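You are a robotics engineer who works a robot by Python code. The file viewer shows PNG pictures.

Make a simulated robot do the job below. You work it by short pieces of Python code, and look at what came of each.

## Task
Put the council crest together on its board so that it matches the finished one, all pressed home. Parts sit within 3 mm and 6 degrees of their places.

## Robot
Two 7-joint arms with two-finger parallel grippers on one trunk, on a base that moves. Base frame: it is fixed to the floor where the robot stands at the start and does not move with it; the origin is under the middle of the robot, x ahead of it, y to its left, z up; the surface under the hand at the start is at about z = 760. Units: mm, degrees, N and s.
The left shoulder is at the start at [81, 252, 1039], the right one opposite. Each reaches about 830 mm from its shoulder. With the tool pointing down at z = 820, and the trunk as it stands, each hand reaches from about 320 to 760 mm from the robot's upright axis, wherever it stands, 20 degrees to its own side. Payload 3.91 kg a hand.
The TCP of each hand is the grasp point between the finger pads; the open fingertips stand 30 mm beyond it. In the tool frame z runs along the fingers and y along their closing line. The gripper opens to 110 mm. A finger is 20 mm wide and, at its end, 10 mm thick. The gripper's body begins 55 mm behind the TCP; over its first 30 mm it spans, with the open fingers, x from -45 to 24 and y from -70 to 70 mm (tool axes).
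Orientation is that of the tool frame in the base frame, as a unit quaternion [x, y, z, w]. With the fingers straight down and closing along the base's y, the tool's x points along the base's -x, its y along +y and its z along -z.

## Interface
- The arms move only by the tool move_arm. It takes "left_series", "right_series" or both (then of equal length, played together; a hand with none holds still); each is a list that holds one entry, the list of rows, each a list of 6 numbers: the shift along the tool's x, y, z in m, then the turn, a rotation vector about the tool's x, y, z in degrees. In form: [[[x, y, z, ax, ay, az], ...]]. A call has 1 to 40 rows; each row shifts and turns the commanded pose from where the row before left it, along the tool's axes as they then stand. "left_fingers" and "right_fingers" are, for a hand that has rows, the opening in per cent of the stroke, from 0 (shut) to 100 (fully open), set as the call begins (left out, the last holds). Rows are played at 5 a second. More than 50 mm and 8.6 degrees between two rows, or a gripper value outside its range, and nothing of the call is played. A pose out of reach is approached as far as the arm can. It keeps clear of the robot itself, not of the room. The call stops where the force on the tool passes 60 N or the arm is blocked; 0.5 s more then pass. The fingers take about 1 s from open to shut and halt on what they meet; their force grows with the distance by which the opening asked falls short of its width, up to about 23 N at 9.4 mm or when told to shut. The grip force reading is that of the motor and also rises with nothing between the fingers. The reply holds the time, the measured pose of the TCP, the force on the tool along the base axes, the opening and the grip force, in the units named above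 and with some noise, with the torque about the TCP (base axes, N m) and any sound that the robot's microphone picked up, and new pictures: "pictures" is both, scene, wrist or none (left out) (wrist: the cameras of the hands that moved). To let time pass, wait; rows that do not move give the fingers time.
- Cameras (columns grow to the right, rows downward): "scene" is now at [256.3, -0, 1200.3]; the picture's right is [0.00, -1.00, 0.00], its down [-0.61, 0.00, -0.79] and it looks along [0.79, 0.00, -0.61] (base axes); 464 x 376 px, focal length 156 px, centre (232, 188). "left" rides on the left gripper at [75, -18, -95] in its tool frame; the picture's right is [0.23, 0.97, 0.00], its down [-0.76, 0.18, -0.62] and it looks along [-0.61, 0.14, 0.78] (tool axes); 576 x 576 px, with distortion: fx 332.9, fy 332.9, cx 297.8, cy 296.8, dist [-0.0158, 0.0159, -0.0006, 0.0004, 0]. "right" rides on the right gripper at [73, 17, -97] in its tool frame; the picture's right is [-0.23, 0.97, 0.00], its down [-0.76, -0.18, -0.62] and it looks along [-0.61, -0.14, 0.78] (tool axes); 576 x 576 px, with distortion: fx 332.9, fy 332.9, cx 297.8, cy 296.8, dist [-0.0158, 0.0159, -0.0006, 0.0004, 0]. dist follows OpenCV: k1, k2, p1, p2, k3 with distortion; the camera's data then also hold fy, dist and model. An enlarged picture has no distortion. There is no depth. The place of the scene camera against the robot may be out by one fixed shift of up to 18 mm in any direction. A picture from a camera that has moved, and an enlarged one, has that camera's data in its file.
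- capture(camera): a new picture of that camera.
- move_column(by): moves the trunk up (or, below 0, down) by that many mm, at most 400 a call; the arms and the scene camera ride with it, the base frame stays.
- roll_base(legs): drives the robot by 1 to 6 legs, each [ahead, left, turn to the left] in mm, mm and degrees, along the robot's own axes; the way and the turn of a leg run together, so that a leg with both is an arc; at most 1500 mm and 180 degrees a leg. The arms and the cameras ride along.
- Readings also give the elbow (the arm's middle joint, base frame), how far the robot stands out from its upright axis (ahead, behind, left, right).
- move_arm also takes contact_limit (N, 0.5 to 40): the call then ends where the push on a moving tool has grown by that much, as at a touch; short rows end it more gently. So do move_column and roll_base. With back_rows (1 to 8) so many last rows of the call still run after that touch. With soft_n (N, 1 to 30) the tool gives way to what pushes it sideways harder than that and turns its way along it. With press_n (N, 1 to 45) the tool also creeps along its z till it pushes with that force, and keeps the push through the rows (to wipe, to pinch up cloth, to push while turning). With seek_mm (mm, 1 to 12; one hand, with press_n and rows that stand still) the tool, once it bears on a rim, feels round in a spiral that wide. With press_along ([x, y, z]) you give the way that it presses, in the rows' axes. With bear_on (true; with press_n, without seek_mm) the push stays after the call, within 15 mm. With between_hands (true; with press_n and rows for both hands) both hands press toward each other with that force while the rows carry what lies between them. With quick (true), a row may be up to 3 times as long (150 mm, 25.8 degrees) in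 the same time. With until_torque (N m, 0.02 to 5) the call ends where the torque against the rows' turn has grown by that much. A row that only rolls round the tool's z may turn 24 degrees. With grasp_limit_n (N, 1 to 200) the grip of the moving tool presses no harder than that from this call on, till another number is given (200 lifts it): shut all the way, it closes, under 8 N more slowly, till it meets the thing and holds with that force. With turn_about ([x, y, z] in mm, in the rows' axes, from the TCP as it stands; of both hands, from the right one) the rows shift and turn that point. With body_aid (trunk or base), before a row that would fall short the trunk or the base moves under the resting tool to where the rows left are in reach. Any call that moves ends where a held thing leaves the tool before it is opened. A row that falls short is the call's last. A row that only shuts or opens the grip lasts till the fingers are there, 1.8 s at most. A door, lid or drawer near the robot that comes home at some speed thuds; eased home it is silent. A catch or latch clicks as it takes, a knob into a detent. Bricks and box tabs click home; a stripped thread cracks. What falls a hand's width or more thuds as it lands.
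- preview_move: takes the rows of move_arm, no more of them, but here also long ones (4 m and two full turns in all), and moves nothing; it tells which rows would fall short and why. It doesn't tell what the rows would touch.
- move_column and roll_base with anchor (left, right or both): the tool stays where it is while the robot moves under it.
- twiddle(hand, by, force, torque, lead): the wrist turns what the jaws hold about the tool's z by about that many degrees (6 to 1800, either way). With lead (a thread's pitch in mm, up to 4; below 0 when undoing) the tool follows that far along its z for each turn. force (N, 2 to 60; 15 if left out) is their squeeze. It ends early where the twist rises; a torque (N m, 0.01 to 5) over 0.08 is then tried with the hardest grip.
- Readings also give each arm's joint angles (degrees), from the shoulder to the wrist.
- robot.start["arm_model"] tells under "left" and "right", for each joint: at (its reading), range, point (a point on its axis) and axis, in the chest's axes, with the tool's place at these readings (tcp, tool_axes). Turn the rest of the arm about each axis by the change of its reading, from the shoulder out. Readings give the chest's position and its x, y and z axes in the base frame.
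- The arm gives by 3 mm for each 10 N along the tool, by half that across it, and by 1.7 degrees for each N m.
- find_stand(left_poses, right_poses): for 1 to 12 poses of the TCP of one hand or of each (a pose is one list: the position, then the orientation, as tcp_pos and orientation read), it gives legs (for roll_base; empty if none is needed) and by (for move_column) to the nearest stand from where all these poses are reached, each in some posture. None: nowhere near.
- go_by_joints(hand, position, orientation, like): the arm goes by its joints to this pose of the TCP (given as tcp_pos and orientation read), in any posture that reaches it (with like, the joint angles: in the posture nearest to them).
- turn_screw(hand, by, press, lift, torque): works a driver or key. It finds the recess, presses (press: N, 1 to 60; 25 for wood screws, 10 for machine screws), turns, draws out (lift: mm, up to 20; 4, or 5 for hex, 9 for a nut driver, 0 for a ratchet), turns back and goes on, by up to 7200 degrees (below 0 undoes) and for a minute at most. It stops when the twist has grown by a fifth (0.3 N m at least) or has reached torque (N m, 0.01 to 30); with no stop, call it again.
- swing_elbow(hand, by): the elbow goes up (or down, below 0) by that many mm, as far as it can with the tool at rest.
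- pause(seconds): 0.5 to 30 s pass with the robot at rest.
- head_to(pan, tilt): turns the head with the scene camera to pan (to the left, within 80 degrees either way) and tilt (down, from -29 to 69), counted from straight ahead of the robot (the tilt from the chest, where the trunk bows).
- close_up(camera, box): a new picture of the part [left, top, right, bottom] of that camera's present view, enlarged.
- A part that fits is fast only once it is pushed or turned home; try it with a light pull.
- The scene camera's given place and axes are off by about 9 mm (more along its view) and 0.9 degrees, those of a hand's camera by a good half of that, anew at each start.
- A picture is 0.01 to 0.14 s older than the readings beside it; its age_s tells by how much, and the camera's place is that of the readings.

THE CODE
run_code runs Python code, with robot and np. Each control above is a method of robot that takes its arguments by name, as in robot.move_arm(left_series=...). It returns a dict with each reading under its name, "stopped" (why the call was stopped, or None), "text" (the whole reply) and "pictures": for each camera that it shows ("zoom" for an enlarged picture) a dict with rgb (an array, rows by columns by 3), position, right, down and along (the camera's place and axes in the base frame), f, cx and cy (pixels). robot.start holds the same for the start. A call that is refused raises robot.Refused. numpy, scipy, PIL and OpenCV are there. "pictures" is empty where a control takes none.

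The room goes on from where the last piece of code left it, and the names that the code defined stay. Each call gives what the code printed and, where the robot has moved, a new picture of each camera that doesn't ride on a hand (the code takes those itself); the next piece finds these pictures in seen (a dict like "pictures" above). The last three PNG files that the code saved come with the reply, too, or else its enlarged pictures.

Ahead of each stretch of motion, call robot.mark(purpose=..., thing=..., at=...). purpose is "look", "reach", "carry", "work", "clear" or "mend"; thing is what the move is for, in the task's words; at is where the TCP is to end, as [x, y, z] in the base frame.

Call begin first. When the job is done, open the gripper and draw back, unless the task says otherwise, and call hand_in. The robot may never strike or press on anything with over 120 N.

Request:
begin()

```text
The code runs in /workdir/runs/start0.
time_s: 0.0
left_tcp_pos: [448.7, 184.2, 1040.6]
left_orientation: [-0.001, 1.0, 0.0, 0.0]
left_contact_force: [0.0, 0.3, -0.2]
left_moment: [0.0, 0.0, -0.01]
left_opening: 109.7
left_gripper_force: 0.0
left_joint angles: [132.3, 39.3, -65.9, 109.2, -72.5, 115.2, -104.7]
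left_elbow: [348.7, 443.2, 1092.2]
right_tcp_pos: [345.5, -117.3, 1098.8]
right_orientation: [-0.001, 1.0, 0.0, 0.001]
right_contact_force: [-0.6, 1.2, 0.1]
right_moment: [-0.01, -0.02, -0.01]
right_opening: 110.0
right_gripper_force: 0.1
right_joint angles: [140.8, 28.5, -59.7, 116.4, -56.5, 115.2, -80.2]
right_elbow: [365.7, -388.7, 1139.6]
trunk travel left (down, up): [-300.0, 214.0]
robot x, y, heading: [0.5, -3.2, -0.2]
stands out: [493.0, 316.0, 515.0, 462.0]
chest position: [63.6, -0.2, 1050.7]
chest axes: [[0.8328, 0.0, -0.5536], [0.0, 1.0, 0.0], [0.5536, 0.0, 0.8328]]
head pan, tilt: [0.0, 37.5]
at 0 s; pictures: scene
```

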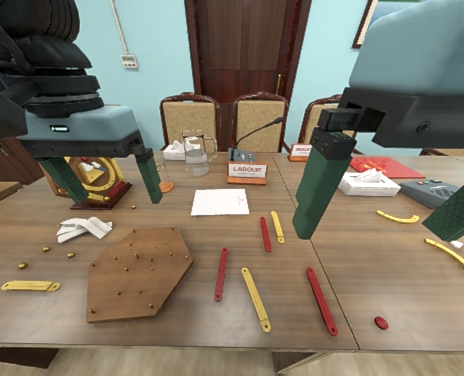

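```python
from PIL import Image
print(robot.start.keys())
print({k:v for k,v in robot.start['pictures']['scene'].items() if k!='rgb'})
def save(p,n): Image.fromarray(np.asarray(p['rgb']).astype('uint8')).save(n)
L=robot.capture(camera='left'); R=robot.capture(camera='right')
print(L['text']); print(L['pictures'].keys())
save(L['pictures']['left'],'l.png'); save(R['pictures']['right'],'r.png')
z=robot.close_up(camera='scene',box=[0,130,232,376]); save(z['pictures']['zoom'],'z.png')
print({k:v for k,v in z['pictures']['zoom'].items() if k!='rgb'}, z['pictures']['zoom']['rgb'].shape)
print({k:v for k,v in L['pictures']['left'].items() if k!='rgb'})
```

```text
dict_keys(['stopped', 'text', 'time_s', 'left_tcp_pos', 'left_orientation', 'left_contact_force', 'left_moment', 'left_opening', 'left_gripper_force', 'left_joint angles', 'left_elbow', 'right_tcp_pos', 'right_orientation', 'right_contact_force', 'right_moment', 'right_opening', 'right_gripper_force', 'right_joint angles', 'right_elbow', 'trunk travel left (down, up)', 'robot x, y, heading', 'stands out', 'chest position', 'chest axes', 'head pan, tilt', 'pictures', 'arm_model'])
{'position': array([ 256.3,   -0. , 1200.3]), 'right': array([ 0., -1.,  0.]), 'down': array([-0.6081,  0.    , -0.7939]), 'along': array([ 0.7939,  0.    , -0.6081]), 'f': 155.5, 'cx': 232.0, 'cy': 188.0, 'age_s': 0.034}
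taken
dict_keys(['left'])
{'position': array([ 256.3,   -0. , 1200.3]), 'right': array([ 0., -1.,  0.]), 'down': array([-0.6081,  0.    , -0.7939]), 'along': array([ 0.7939,  0.    , -0.6081]), 'f': 237.7, 'cx': 354.6, 'cy': 88.7, 'age_s': 0.034} (376, 464, 3)
{'position': array([ 372. ,  165.7, 1136.9]), 'right': array([-2.292e-01,  9.734e-01, -9.000e-04]), 'down': array([0.7612, 0.1798, 0.6231]), 'along': array([ 0.6067,  0.1422, -0.7822]), 'f': 332.9, 'cx': 297.8, 'cy': 296.8, 'fy': 332.9, 'dist': array([-0.0158,  0.0159, -0.0006,  0.0004,  0.    ]), 'model': 'radial', 'age_s': 0.042}
at 0 s; pictures: l.png, r.png, z.png
```

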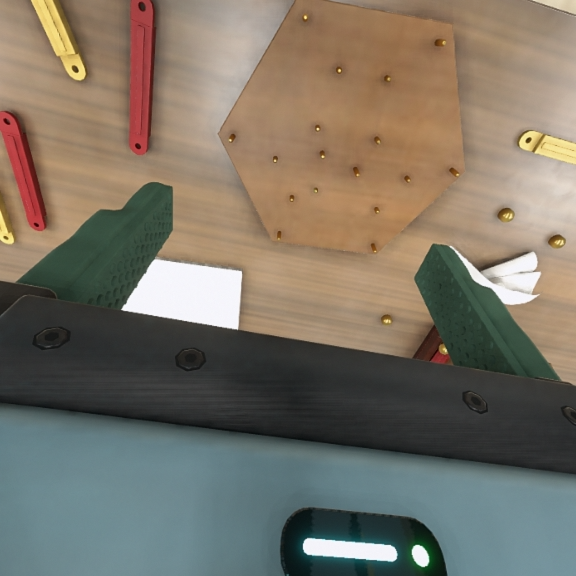

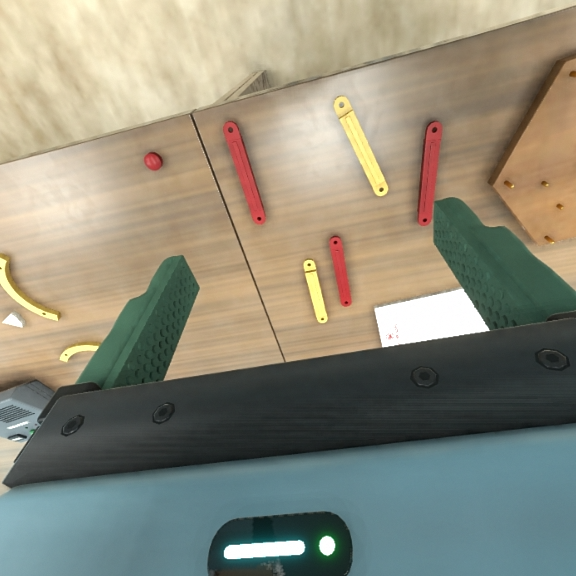

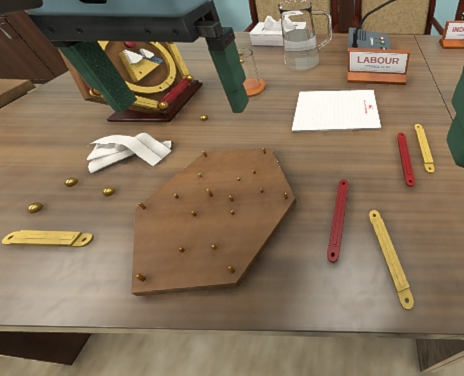

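```python
def zoom(cam,box,n):
    z=robot.close_up(camera=cam,box=box)['pictures']['zoom']; save(z,n); return z
z1=zoom('scene',[50,140,140,215],'a.png')
z2=zoom('scene',[0,200,130,305],'b.png')
z3=zoom('scene',[354,190,464,280],'c.png')
```

```text
at 0 s; pictures: a.png, b.png, c.png
```

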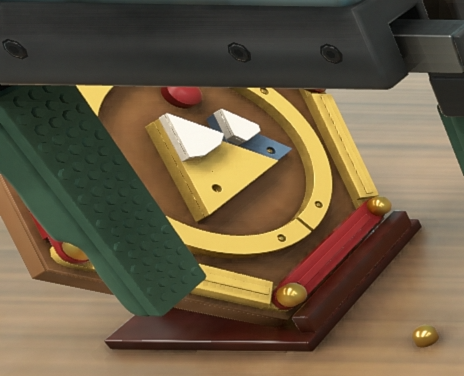

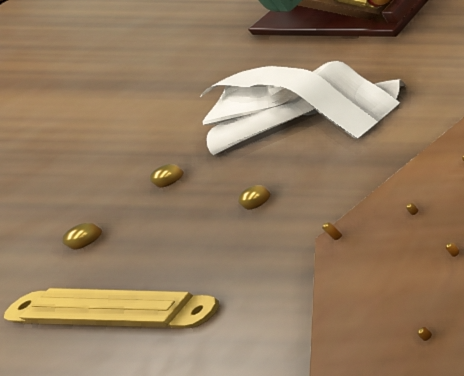

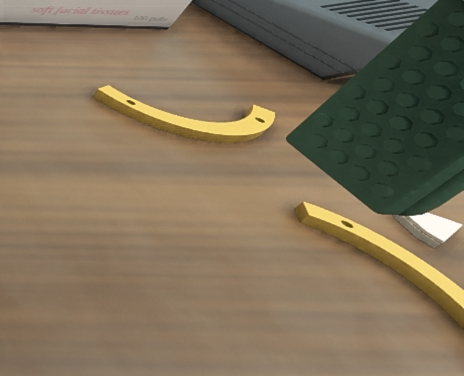

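```python
robot.mark(purpose='look',thing='finished crest and parts',at=[448.7,184.2,1040.6])
r=robot.head_to(pan=45,tilt=35)
print(r['text'])
S1=r['pictures']['scene']
```

```text
time_s: 2.4
left_tcp_pos: [448.7, 184.2, 1040.6]
left_orientation: [-0.001, 1.0, 0.0, 0.0]
left_contact_force: [-0.3, -0.3, -1.6]
left_moment: [0.02, 0.0, -0.02]
left_opening: 109.7
left_gripper_force: 0.1
left_joint angles: [132.3, 39.3, -65.9, 109.2, -72.5, 115.2, -104.7]
left_elbow: [348.7, 443.2, 1092.2]
right_tcp_pos: [345.5, -117.3, 1098.9]
right_orientation: [-0.001, 1.0, 0.0, 0.001]
right_contact_force: [0.8, -0.4, 0.6]
right_moment: [0.01, 0.03, 0.04]
right_opening: 110.0
right_gripper_force: 0.1
right_joint angles: [140.8, 28.5, -59.7, 116.4, -56.5, 115.2, -80.2]
right_elbow: [365.7, -388.7, 1139.6]
trunk travel left (down, up): [-300.0, 214.0]
robot x, y, heading: [0.5, -3.2, -0.2]
stands out: [493.0, 316.0, 515.0, 462.0]
chest position: [63.6, -0.2, 1050.7]
chest axes: [[0.8328, 0.0, -0.5536], [0.0, 1.0, 0.0], [0.5536, 0.0, 0.8328]]
head pan, tilt: [45.0, 35.0]
at 2 s; pictures: scene
```

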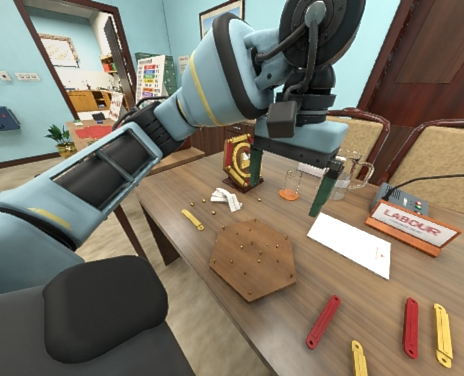

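```python
print({k:v for k,v in S1.items() if k!='rgb'})
m1=zoom('scene',[205,128,285,198],'a.png')
m2=zoom('scene',[150,170,260,250],'b.png')
m3=zoom('scene',[195,205,315,305],'c.png')
```

```text
{'position': array([ 225.3,   80.1, 1205. ]), 'right': array([ 0.7068, -0.7074,  0.    ]), 'down': array([-0.406 , -0.4056, -0.819 ]), 'along': array([ 0.5794,  0.5788, -0.5739]), 'f': 155.5, 'cx': 232.0, 'cy': 188.0, 'age_s': 0.041}
at 2 s; pictures: a.png, b.png, c.png
```

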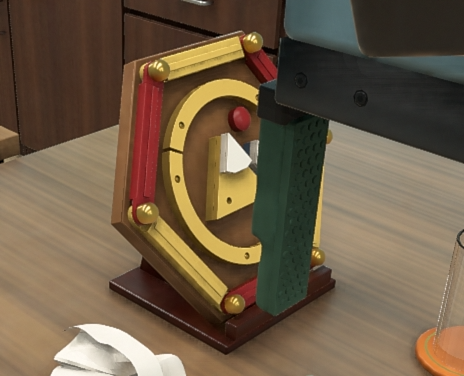

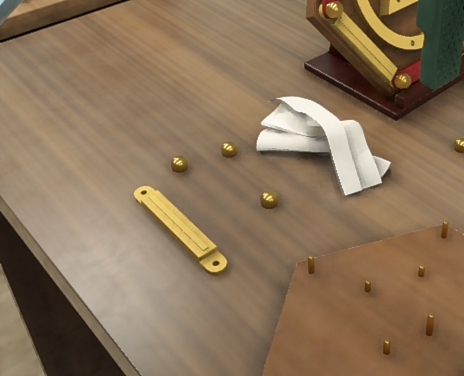

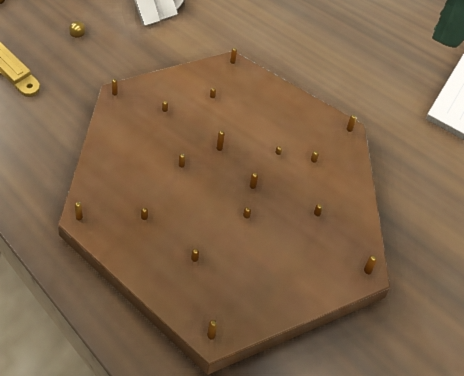

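```python
robot.mark(purpose='look',thing='crest parts at the right',at=[345.5,-117.3,1098.8])
r=robot.head_to(pan=-50,tilt=45)
S2=r['pictures']['scene']
print({k:v for k,v in S2.items() if k!='rgb'})
```

```text
{'position': array([ 211.5,  -79. , 1186.2]), 'right': array([-0.7659, -0.643 ,  0.    ]), 'down': array([-0.4544,  0.5413, -0.7075]), 'along': array([ 0.4549, -0.5419, -0.7067]), 'f': 155.5, 'cx': 232.0, 'cy': 188.0, 'age_s': 0.018}
at 5 s; pictures: scene
```

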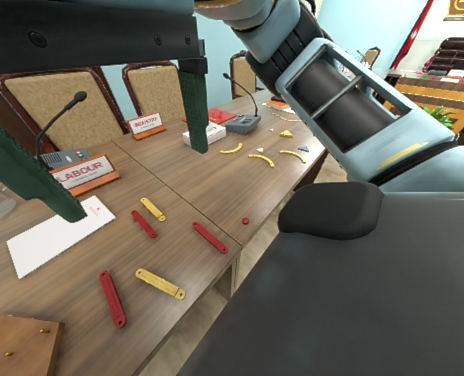

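```python
m4=zoom('scene',[210,110,325,190],'a.png')
m5=zoom('scene',[255,110,325,170],'b.png')
m6=zoom('scene',[90,185,260,335],'c.png')
```

```text
at 5 s; pictures: a.png, b.png, c.png
```

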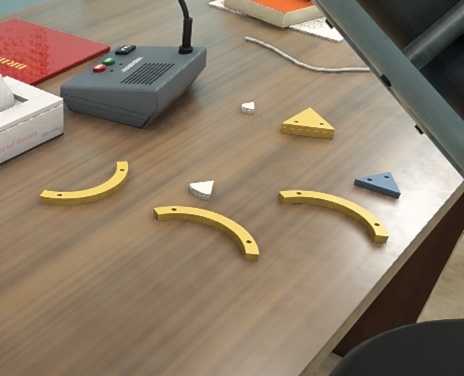

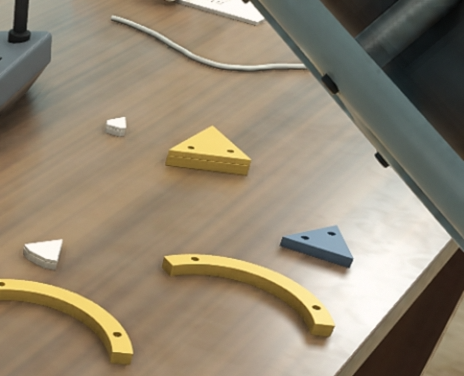

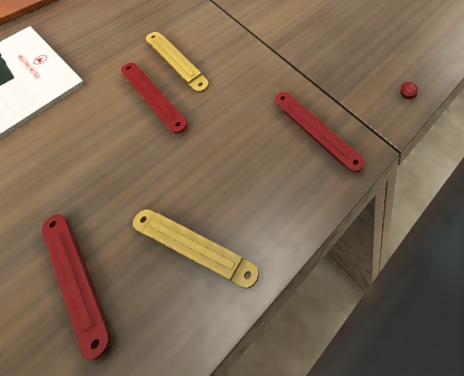

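```python
import cv2
from scipy.spatial.transform import Rotation as Rot
np.set_printoptions(precision=1,suppress=True,linewidth=160)
def ray(p,u,v):
    if 'dist' in p and p.get('dist') is not None and np.any(np.asarray(p['dist'])!=0):
        K=np.array([[p['f'],0,p['cx']],[0,p.get('fy',p['f']),p['cy']],[0,0,1]])
        x,y=cv2.undistortPoints(np.array([[[u,v]]],float),K,np.asarray(p['dist'],float))[0,0]
    else:
        x,y=(u-p['cx'])/p['f'],(v-p['cy'])/p['f']
    d=np.asarray(p['along'])+x*np.asarray(p['right'])+y*np.asarray(p['down'])
    return np.asarray(p['position'],float),d/np.linalg.norm(d)
def onz(p,u,v,z=760):
    o,d=ray(p,u,v); return o+d*(z-o[2])/d[2]
S0=robot.start['pictures']['scene']
L0=L['pictures']['left']; R0=R['pictures']['right']
for n,(u,v) in dict(arcA=(88,198),arcB=(212,225),arcC=(338,212),snow1=(203,190),snow2=(248,107),gold=(308,125),blue=(381,186)).items(): print(n,onz(m4,u,v,765))
for n,(u,v) in dict(r1a=(54,223),r1b=(94,345),y1a=(143,219),y1b=(248,275),r2a=(130,68),r2b=(178,125),y2a=(153,36),y2b=(200,86),r3a=(283,98),r3b=(356,163),sun=(408,90)).items(): print(n,onz(m6,u,v,768))
for n,(u,v) in dict(c1=(179,164),c2=(229,150),c3=(269,200),c4=(460,146),ya=(144,192),yb=(216,264),base1=(305,67),base2=(396,118)).items(): print(n,onz(m2,u,v,765))
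for (u,v) in [(114,93),(234,62),(351,130),(369,272),(212,337),(78,219)]: print(onz(m3,u,v,775))
print(robot.start['arm_model'])
```

```text
arcA [ 643.9 -592.6  765. ]
arcB [ 496.  -641.4  765. ]
arcC [ 395.  -761.5  765. ]
snow1 [ 545.5 -699.3  765. ]
snow2 [ 621.1 -942.6  765. ]
gold [ 524.6 -946.5  765. ]
blue [ 378.4 -851.8  765. ]
r1a [529.3  30.2 768. ]
r1b [405.9  44.7 768. ]
y1a [466.1 -27.5 768. ]
y1b [349.1 -65.4 768. ]
r2a [ 654.8 -106.6  768. ]
r2b [ 531.9 -103.5  768. ]
y2a [ 684.4 -154.1  768. ]
y2b [ 559.7 -150.1  768. ]
r3a [ 466.  -206.1  768. ]
r3b [ 342.9 -203.7  768. ]
sun [ 354.9 -314.3  768. ]
c1 [463.3 557.7 765. ]
c2 [512.7 539.7 765. ]
c3 [494.8 452.8 765. ]
c4 [688.5 373.  765. ]
ya [416.5 546.6 765. ]
yb [413.1 424.7 765. ]
base1 [676.8 603.1 765. ]
base2 [677.6 453.1 765. ]
[459.6 355.4 775. ]
[568.6 300.4 775. ]
[577.8 179.6 775. ]
[479.1 111.1 775. ]
[369.7 163.5 775. ]
[358.9 285.9 775. ]
{'left': {'at': [132.35, 39.32, -65.94, 109.15, -72.51, 115.16, -104.71], 'range': [[-66.0, 170.0], [-23.0, 147.0], [-147.0, 147.0], [2.0, 144.0], [-164.0, 164.0], [-115.0, 115.0], [-172.0, 172.0]], 'point': [[20.0, 182.0, 0.0], [20.0, 252.0, 0.0], [77.1, 315.3, 52.0], [214.9, 441.7, 194.2], [228.4, 366.7, 263.1], [219.4, 183.8, 363.8], [249.8, 183.8, 318.0]], 'axis': [[0.0, -1.0, 0.0], [-0.6736, 0.0, 0.7391], [-0.5718, -0.6336, -0.5211], [0.806, -0.3154, -0.5008], [0.0431, 0.8752, -0.4818], [0.8053, 0.2551, 0.5352], [-0.5535, 0.0, 0.8328]], 'slides': [False, False, False, False, False, False, False], 'tcp': [324.5, 183.8, 205.5], 'tool_axes': [[-0.8328, -0.0012, -0.5535], [-0.0011, 1.0, -0.0007], [0.5535, 0.0, -0.8328]]}, 'right': {'at': [140.76, 28.51, -59.75, 116.42, -56.5, 115.16, -80.23], 'range': [[-66.0, 170.0], [-23.0, 147.0], [-147.0, 147.0], [2.0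, 144.0], [-164.0, 164.0], [-115.0, 115.0], [-172.0, 172.0]], 'point': [[20.0, -182.0, 0.0], [20.0, -252.0, 0.0], [75.5, -299.7, 68.0], [201.1, -388.1, 245.6], [178.6, -303.1, 298.8], [102.7, -116.7, 354.9], [133.2, -116.7, 309.2]], 'axis': [[0.0, -1.0, 0.0], [0.7746, 0.0, -0.6325], [0.5558, -0.4774, 0.6806], [-0.8212, -0.4427, 0.3601], [-0.3632, 0.8922, 0.2685], [-0.8203, -0.1695, -0.5462], [0.5543, -0.0004, -0.8323]], 'slides': [False, False, False, False, False, False, False], 'tcp': [208.0, -116.8, 196.8], 'tool_axes': [[-0.8323, 0.0001, -0.5543], [0.0003, 1.0, -0.0003], [0.5543, -0.0004, -0.8323]]}}
at 5 s; pictures: none, as the robot has not moved
```

```python
a=zoom('right',[300,80,460,240],'a.png')
b=zoom('left',[200,0,480,280],'b.png')
c=zoom('left',[456,110,576,260],'c.png')
print(a['rgb'].shape, {k:v for k,v in a.items() if k!='rgb'})
```

```text
(576, 576, 3) {'position': array([ 272. , -100.4, 1196.2]), 'right': array([ 0.2,  1. , -0. ]), 'down': array([ 0.8, -0.2,  0.6]), 'along': array([ 0.6, -0.1, -0.8]), 'f': 1194.1, 'cx': -7.7, 'cy': 779.6, 'age_s': 0.03}
at 5 s; pictures: a.png, b.png, c.png
```

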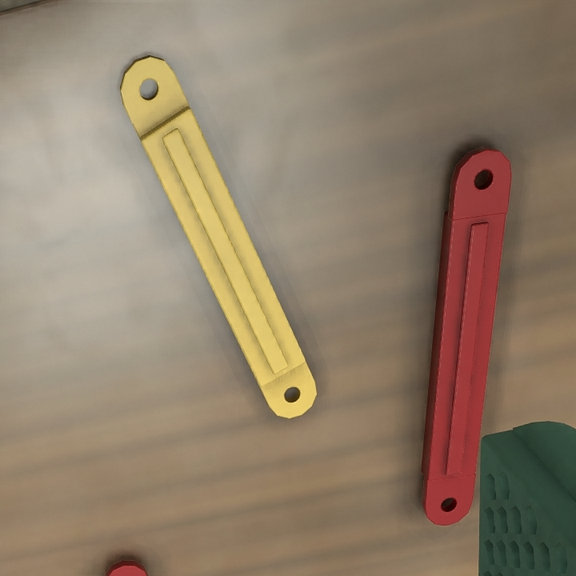

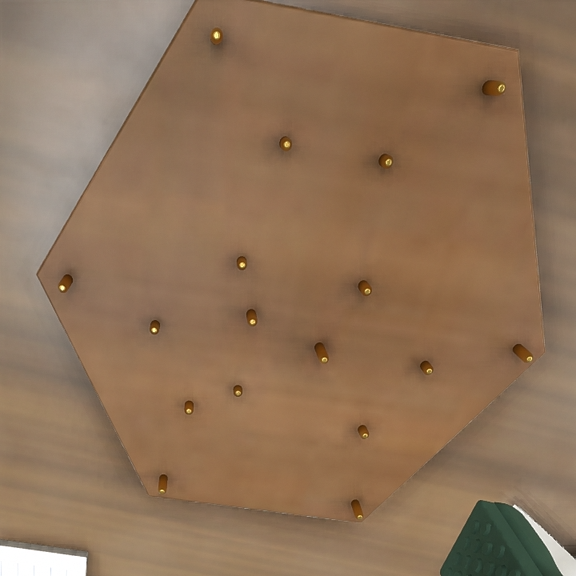

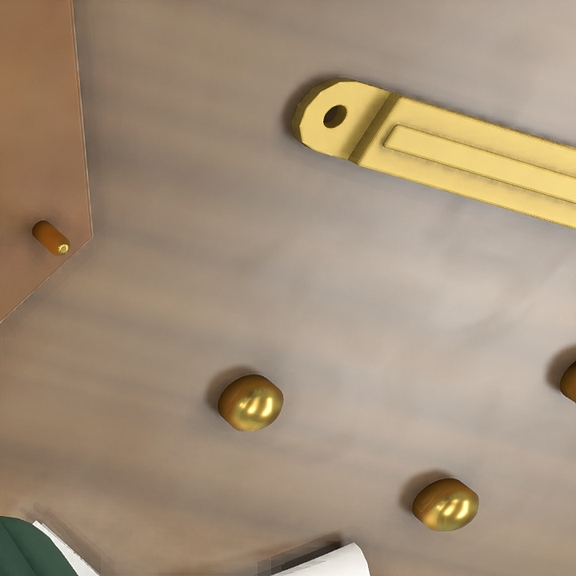

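```python
a=zoom('scene',[100,95,260,225],'a.png')
b=zoom('scene',[0,140,150,262],'b.png')
c=zoom('scene',[230,80,330,160],'c.png')
```

```text
at 5 s; pictures: a.png, b.png, c.png
```

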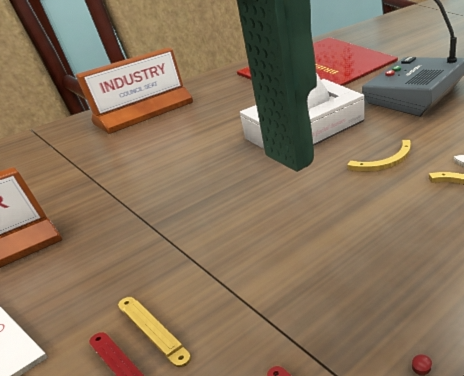

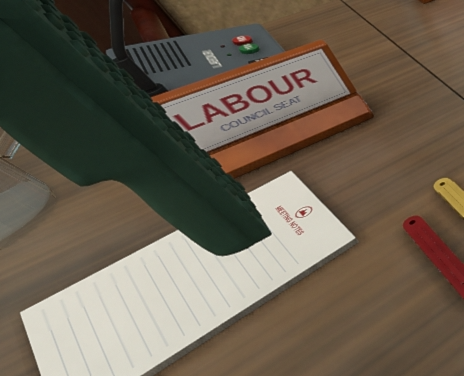

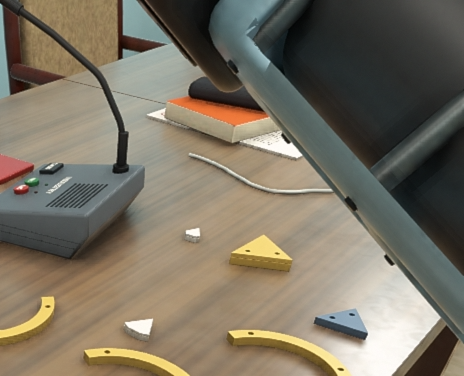

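```python
import pickle
def hi(cam,box,scale=3):
    """mosaic of close-ups on one undistorted pinhole canvas"""
    W,H=(464,376) if cam=='scene' else (576,576)
    f0,cx0,cy0=(155.5,232.,188.) if cam=='scene' else (332.9,297.8,296.8)
    l,t,r,b=box
    tw,th=W/scale,H/scale
    nx=max(1,int(np.ceil((r-l-8)/(tw-8)))); ny=max(1,int(np.ceil((b-t-8)/(th-8))))
    xs=np.linspace(l,r-tw,nx) if nx>1 else [(l+r-tw)/2]
    ys=np.linspace(t,b-th,ny) if ny>1 else [(t+b-th)/2]
    f=f0*scale; cx=(cx0-l)*scale; cy=(cy0-t)*scale
    cw,ch=int((r-l)*scale),int((b-t)*scale)
    can=np.zeros((ch,cw,3),np.uint8); ps=[]
    for y in ys:
        for x in xs:
            x=min(max(x,0),W-tw); y=min(max(y,0),H-th)
            z=robot.close_up(camera=cam,box=[int(round(x)),int(round(y)),int(round(x+tw)),int(round(y+th))])['pictures']['zoom']
            s=f/z['f']
            M=np.array([[s,0,cx-s*z['cx']],[0,s,cy-s*z['cy']]])
            im=cv2.warpAffine(np.asarray(z['rgb']).astype(np.uint8),M,(cw,ch),flags=cv2.INTER_LINEAR)
            m=cv2.warpAffine(np.full(z['rgb'].shape[:2],255,np.uint8),M,(cw,ch),flags=cv2.INTER_LINEAR)==255
            can[m]=im[m]; ps.append(z)
    out={k:np.mean([np.asarray(p[k],float) for p in ps],0) for k in ('position','right','down','along')}
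    out.update(rgb=can,f=f,cx=cx,cy=cy,cam=cam,spread=np.std([p['position'] for p in ps],0),n=len(ps))
    return out
VL0=hi('left',[100,0,576,340],3)
print(VL0['spread'],VL0['n'],VL0['position'])
save(VL0,'a.png')
VR0=hi('right',[130,30,576,340],3)
save(VR0,'b.png')
```

```text
[0. 0. 0.] 6 [ 372.   165.7 1136.9]
at 5 s; pictures: a.png, b.png
```

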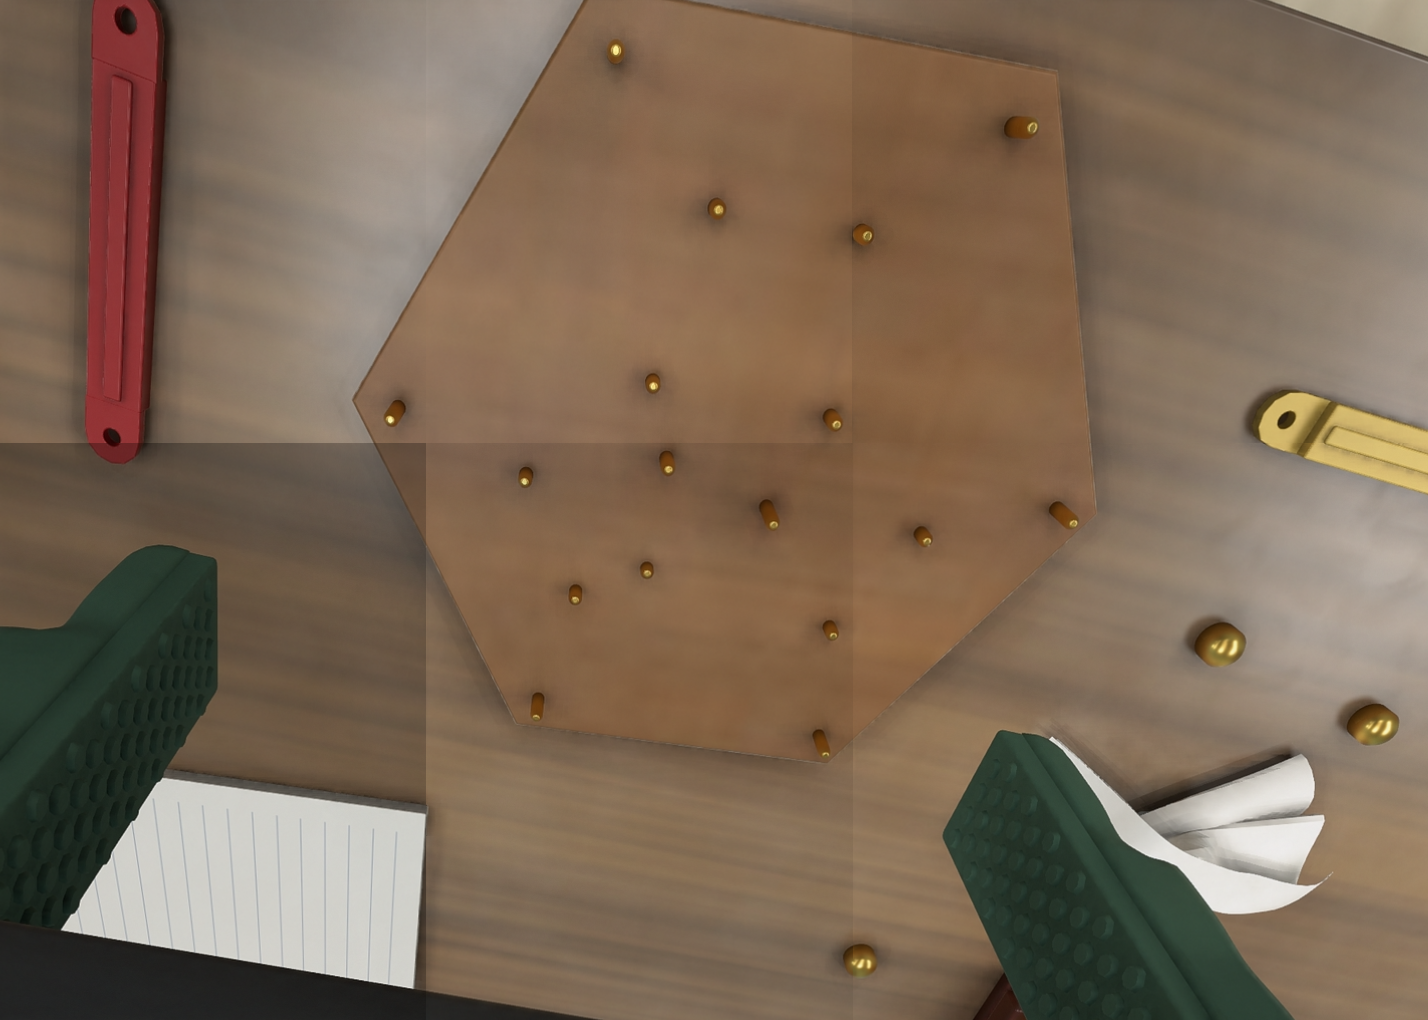

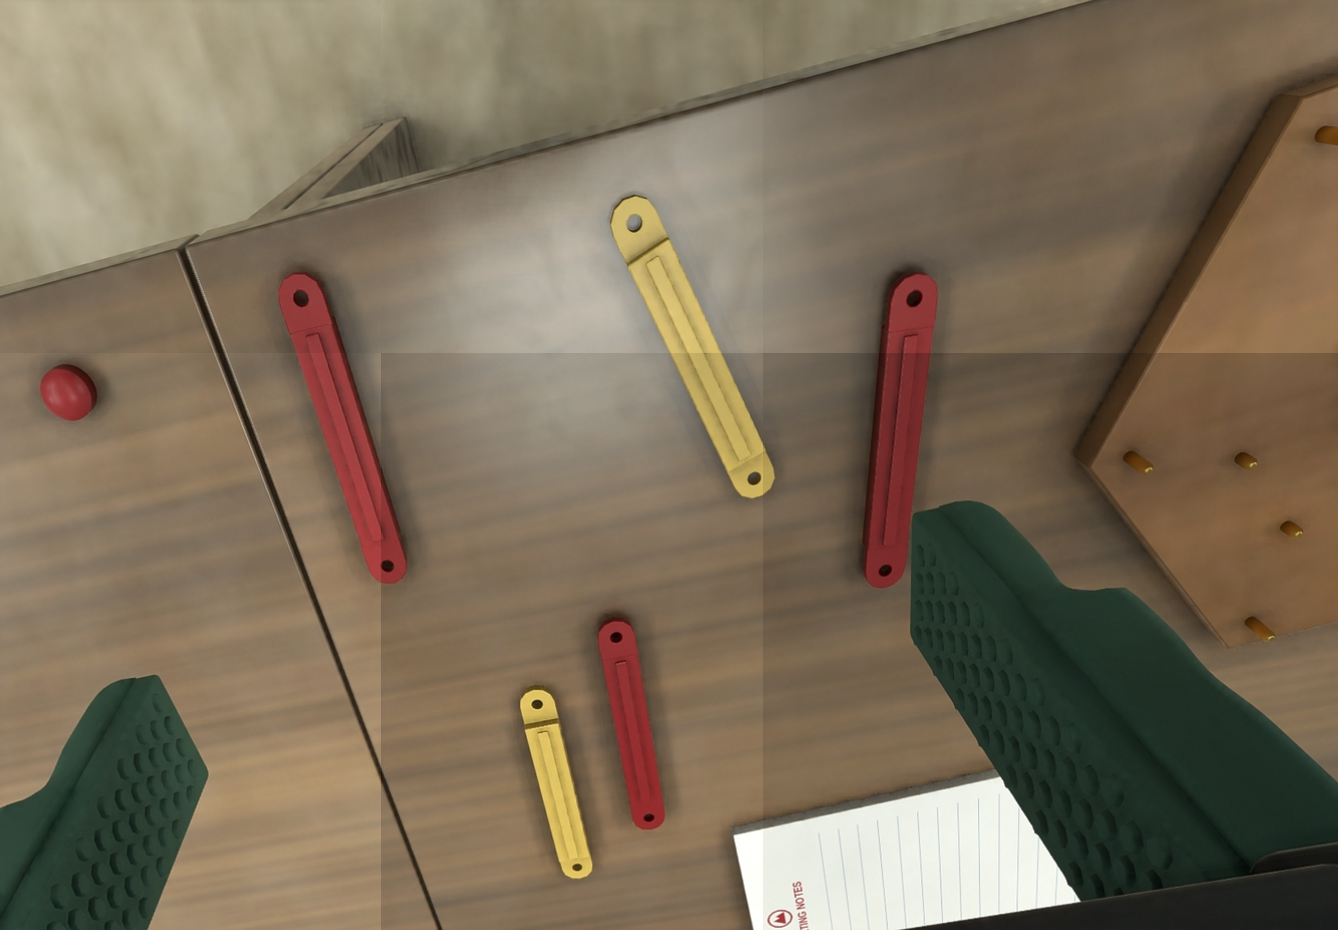

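```python
def tri(obs):
    A=np.zeros((3,3));b=np.zeros(3); rs=[]
    for p,(u,v) in obs:
        o,d=ray(p,u,v); P=np.eye(3)-np.outer(d,d); A+=P; b+=P@o; rs.append((o,P))
    X=np.linalg.solve(A,b)
    return X,[float(np.round(np.linalg.norm(P@(X-o)),1)) for o,P in rs]
pegL0=dict(Ca=(616,50),Cb=(1032,127),Cc=(1074,522),Cd=(825,751),Ce=(535,716),Cf=(390,419),
 Ra=(719,209),Rb=(867,236),Rc=(927,541),Rd=(833,636),Re=(575,599),Rf=(525,480),
 Bs=(653,386),Gs=(837,423),Bl=(670,469),Gl=(773,524),Sun=(648,573))
pegS1=dict(Ca=(212,324),Cb=(78,205),Cc=(114,82),Cd=(233,51),Ce=(352,118),Cf=(371,260),
 Ra=(195,252),Rb=(144,210),Rc=(164,103),Rd=(212,90),Re=(315,154),Rf=(318,207),Bs=(247,209),Gs=(181,155),Bl=(254,176),Gl=(221,133),Sun=(278,147))
PG={}
for k in pegL0:
    X,e=tri([(VL0,pegL0[k]),(m3,pegS1[k])]); PG[k]=X; print(k,X,e)
c=np.mean([PG[k] for k in PG if k[0]=='C'],0); print(c)
for k in PG:
    d=PG[k]-c; print(k,d,np.round(np.hypot(*d[:2]),1),np.round(np.degrees(np.arctan2(d[1],d[0])),1))
for k,uv in dict(Cf=(1149,468),Rf=(1252,463),Re=(1298,532),Ce=(1271,636)).items(): print(k,tri([(VL0,pegL0[k]),(VR0,uv)]))
print(tri([(VL0,(126,20)),(VR0,(914,298))]),tri([(VL0,(112,437)),(VR0,(885,570))]))
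```

```text
Ca [363.8 165.7 804. ] [3.7, 3.7]
Cb [352.9 275.6 814.6] [0.8, 0.8]
Cc [437.7 330.2 829.1] [0.9, 0.9]
Cd [527.6 280.6 836.8] [3.6, 3.6]
Ce [551.9 180.2 814.8] [6.0, 6.0]
Cf [466.9 116.8 802.6] [6.0, 6.0]
Ra [389.7 201.7 803.7] [3.5, 3.5]
Rb [385.3 244.1 807.9] [2.1, 2.1]
Rc [455.9 291.5 821.1] [1.9, 1.9]
Rd [493.  273.3 821.5] [3.1, 3.1]
Re [507.7 185.3 808.2] [5.7, 5.7]
Rf [474.3 161.4 804.1] [5.6, 5.6]
Bs [436.7 194.8 807.1] [4.2, 4.2]
Gs [430.4 250.7 819.4] [2.5, 2.5]
Bl [456.9 205.1 814.1] [4.7, 4.7]
Gl [460.9 239.2 828. ] [3.6, 3.6]
Sun [491.1 207.3 811.9] [4.8, 4.8]
[450.1 224.9 817. ]
Ca [-86.4 -59.2 -13. ] 104.7 -145.6
Cb [-97.2  50.7  -2.4] 109.7 152.4
Cc [-12.4 105.3  12.1] 106.1 96.7
Cd [77.5 55.8 19.8] 95.5 35.7
Ce [101.8 -44.6  -2.2] 111.1 -23.7
Cf [  16.7 -108.1  -14.4] 109.4 -81.2
Ra [-60.5 -23.2 -13.3] 64.8 -159.0
Rb [-64.8  19.3  -9.1] 67.6 163.4
Rc [ 5.7 66.6  4.1] 66.9 85.1
Rd [42.9 48.5  4.5] 64.7 48.5
Re [ 57.5 -39.6  -8.8] 69.8 -34.5
Rf [ 24.1 -63.5 -12.9] 67.9 -69.2
Bs [-13.5 -30.   -9.9] 32.9 -114.2
Gs [-19.7  25.8   2.5] 32.5 127.3
Bl [  6.8 -19.8  -2.9] 20.9 -71.1
Gl [10.8 14.3 11. ] 17.9 53.0
Sun [ 41.  -17.5  -5.1] 44.6 -23.1
Cf (array([469.5, 119.6, 797.7]), [4.8, 4.8])
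Rf (array([480.5, 164.6, 789.8]), [5.1, 5.1])
Re (array([517.2, 190.2, 789.7]), [5.0, 5.0])
Ce (array([563.2, 185.1, 797.2]), [4.9, 4.9])
(array([390.6,  34.5, 773.1]), [5.1, 5.1]) (array([504.5,  23.6, 772.5]), [5.2, 5.2])
at 5 s; pictures: none, as the robot has not moved
```

```python
from scipy.spatial.transform import Slerp
from scipy.interpolate import CubicSpline, PchipInterpolator
ST={}
def upd(r):
    for k,v in r.items():
        if k not in('pictures','text'): ST[k]=v
    return r
upd(robot.start); upd(r)
RD=Rot.from_quat([0,1,0,0])
def Ryaw(psi): return Rot.from_euler('z',psi,degrees=True)*RD
def pose(h): return np.array(ST[h+'_tcp_pos'],float),Rot.from_quat(ST[h+'_orientation'])
def yaw_of(R):
    x=R.as_matrix()[:,0]; return np.degrees(np.arctan2(-x[1],-x[0]))
def tilt_of(R): return (Ryaw(yaw_of(R)).inv()*R).as_rotvec(degrees=True)[:2]
def plan(h,pts,psi=None,step=36,astep=7.0,n=None,R1=None,dpsi=None,rot_span=(0,1),start=None):
    """poses along a smooth path through pts, the turn spread over it"""
    p0,R0=start if start is not None else pose(h)
    P=np.array([p0]+[np.array(p,float) for p in pts])
    seg=np.maximum(np.linalg.norm(np.diff(P,axis=0),axis=1),1e-3); s=np.r_[0,np.cumsum(seg)]
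    cs=PchipInterpolator(s,P,axis=0) if len(P)>2 else (lambda t:P[0]+np.outer(np.atleast_1d(t)/s[-1],P[1]-P[0]))
    tt=np.linspace(0,s[-1],400); Q=cs(tt); al=np.r_[0,np.cumsum(np.linalg.norm(np.diff(Q,axis=0),axis=1)+1e-9)]
    y0=yaw_of(R0)
    if R1 is None: R1=R0 if psi is None else Ryaw(psi)
    y1=yaw_of(R1)
    dy=((y1-y0+180)%360-180) if dpsi is None else dpsi
    t0=(Ryaw(y0).inv()*R0).as_rotvec(); t1=(Ryaw(y1).inv()*R1).as_rotvec()
    ang=np.hypot(abs(dy),np.degrees(np.linalg.norm(t1-t0)))/(rot_span[1]-rot_span[0])
    m=max(al[-1]/step,ang/astep)
    if n is None: n=max(1,int(np.ceil(m))+(2 if m>1.5 else 0))
    w=np.ones(n)
    if n>=4: w[0]=w[-1]=0.35; w[1]=w[-2]=0.75
    if n>=4 and w.max()/w.sum()*m>1.15: w=np.ones(n)
    fr=np.cumsum(w)/w.sum()
    out=[]
    for f in fr:
        p=np.array([np.interp(f*al[-1],al,Q[:,i]) for i in range(3)])
        g=np.clip((f-rot_span[0])/(rot_span[1]-rot_span[0]),0,1)
        out.append((p,Ryaw(y0+g*dy)*Rot.from_rotvec(t0+g*(t1-t0))))
    return (p0,R0),out
def rows_of(pl):
    (p,R),out=pl; rows=[]
    for q,Rq in out:
        rows.append([float(v) for v in np.r_[R.inv().apply(q-p)/1000,(R.inv()*Rq).as_rotvec(degrees=True)]]); p,R=q,Rq
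    return rows
def show(h,r=None):
    p,R=pose(h)
    print(h,'t',ST['time_s'],'p',p,'yaw %.2f'%yaw_of(R),'tilt',np.round(tilt_of(R),2).tolist(),'F',ST[h+'_contact_force'],'M',ST[h+'_moment'],'open',ST[h+'_opening'],'grip',ST[h+'_gripper_force'],'q',ST[h+'_joint angles'],'stopped:',ST.get('stopped'))
    if r is not None:
        keys=tuple(k+':' for k in ST)
        ex=[l for l in r['text'].split('\n') if not l.startswith(keys)]
        if ex: print('  >>',' | '.join(ex))
def go(h,pts,psi=None,fingers=None,still=0,kw={},**k):
    rows=rows_of(plan(h,pts,psi,**k))+[[0.]*6]*still
    a={h+'_series':[rows]}
    if fingers is not None: a[h+'_fingers']=float(fingers)
    r=upd(robot.move_arm(**a,**kw)); show(h,r); return r
def prev(h,pts,psi=None,**k):
    print(robot.preview_move(**{h+'_series':[rows_of(plan(h,pts,psi,**k))]})['text'])
print(ST['left_orientation'],ST['left_tcp_pos'])
print(onz(VL0,1286,420,765))
prev('left',[(432,335,985),(415,485,800)],88)
```

```text
[-0.001, 1.0, 0.0, 0.0] [448.7, 184.2, 1040.6]
[402.8 418.8 765. ]
every row is in reach
at 5 s; pictures: scene
```

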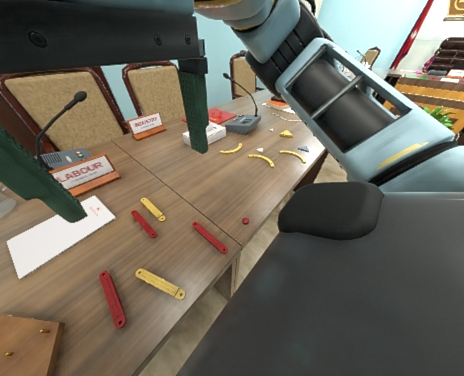

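```python
robot.mark(purpose='reach',thing='yellow bar (left)',at=[410,482,792])
r=go('left',[(428,310,970)],50,fingers=45)
VL1=hi('left',[0,0,576,380],2.5); save(VL1,'a.png'); print(VL1['spread'],VL1['position'])
```

```text
left t 7.8 p [427.4 310.2 970.4] yaw 50.16 tilt [0.0, 0.0] F [0.2, 0.1, -0.6] M [0.01, 0.0, 0.0] open 49.0 grip 0.1 q [140.1, 65.8, -87.1, 120.3, -74.7, 101.9, -73.6] stopped: None
[0. 0. 0.] [ 391.5  238.4 1066.3]
at 8 s; pictures: scene, a.png
```

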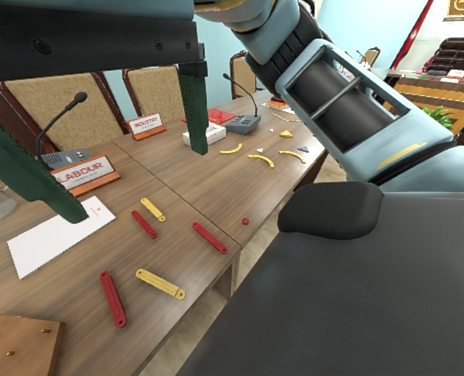

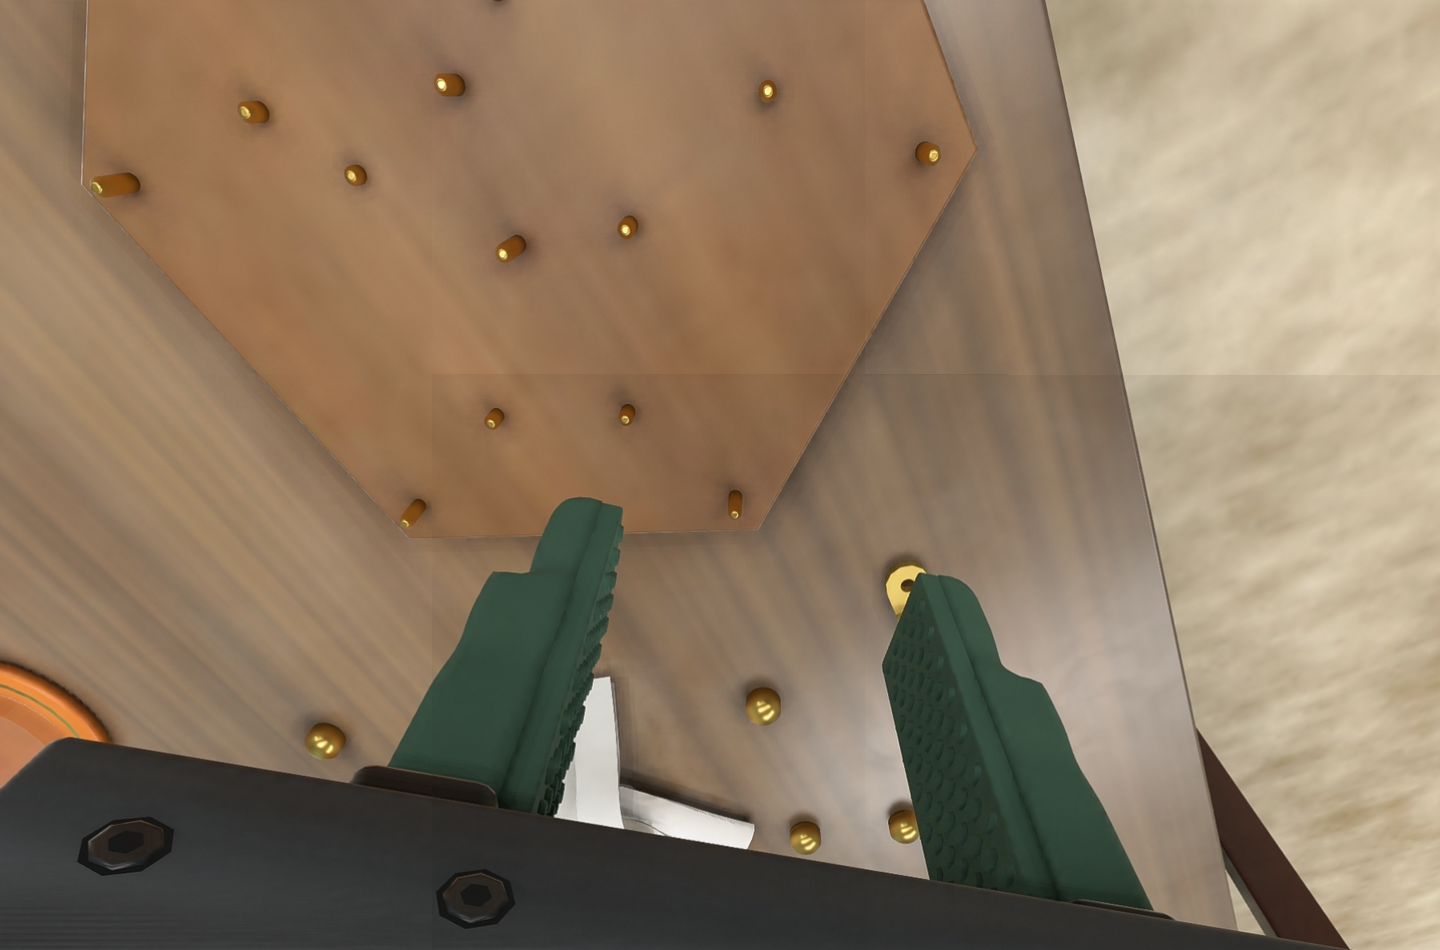

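```python
pegL1=dict(Ce=(97,187),Re=(245,111),Sun=(354,176),Bl=(441,85),Gl=(502,254),Gs=(625,229),Rb=(768,91),Cb=(933,155),Rd=(492,424),Rc=(626,420),Cd=(404,523),Cc=(735,514))
def sheet(V,pts,n,half=20,k=5,cols=6,marks=None):
    ims=[]
    for name,(u,v) in pts.items():
        M=np.array([[k,0,(half-u)*k],[0,k,(half-v)*k]],float)
        im=cv2.warpAffine(V['rgb'],M,(2*half*k,2*half*k),flags=cv2.INTER_CUBIC)
        c=half*k
        cv2.drawMarker(im,(c,c),(0,0,255),cv2.MARKER_CROSS,9,1)
        cv2.putText(im,str(name),(3,14),cv2.FONT_HERSHEY_SIMPLEX,0.5,(255,255,255),1); ims.append(im)
    while len(ims)%cols: ims.append(np.zeros_like(ims[0]))
    Image.fromarray(np.vstack([np.hstack(ims[i:i+cols]) for i in range(0,len(ims),cols)])).save(n)
sheet(VL1,pegL1,'a.png'); sheet(VL0,pegL0,'b.png')
```

```text
at 8 s; pictures: a.png, b.png
```

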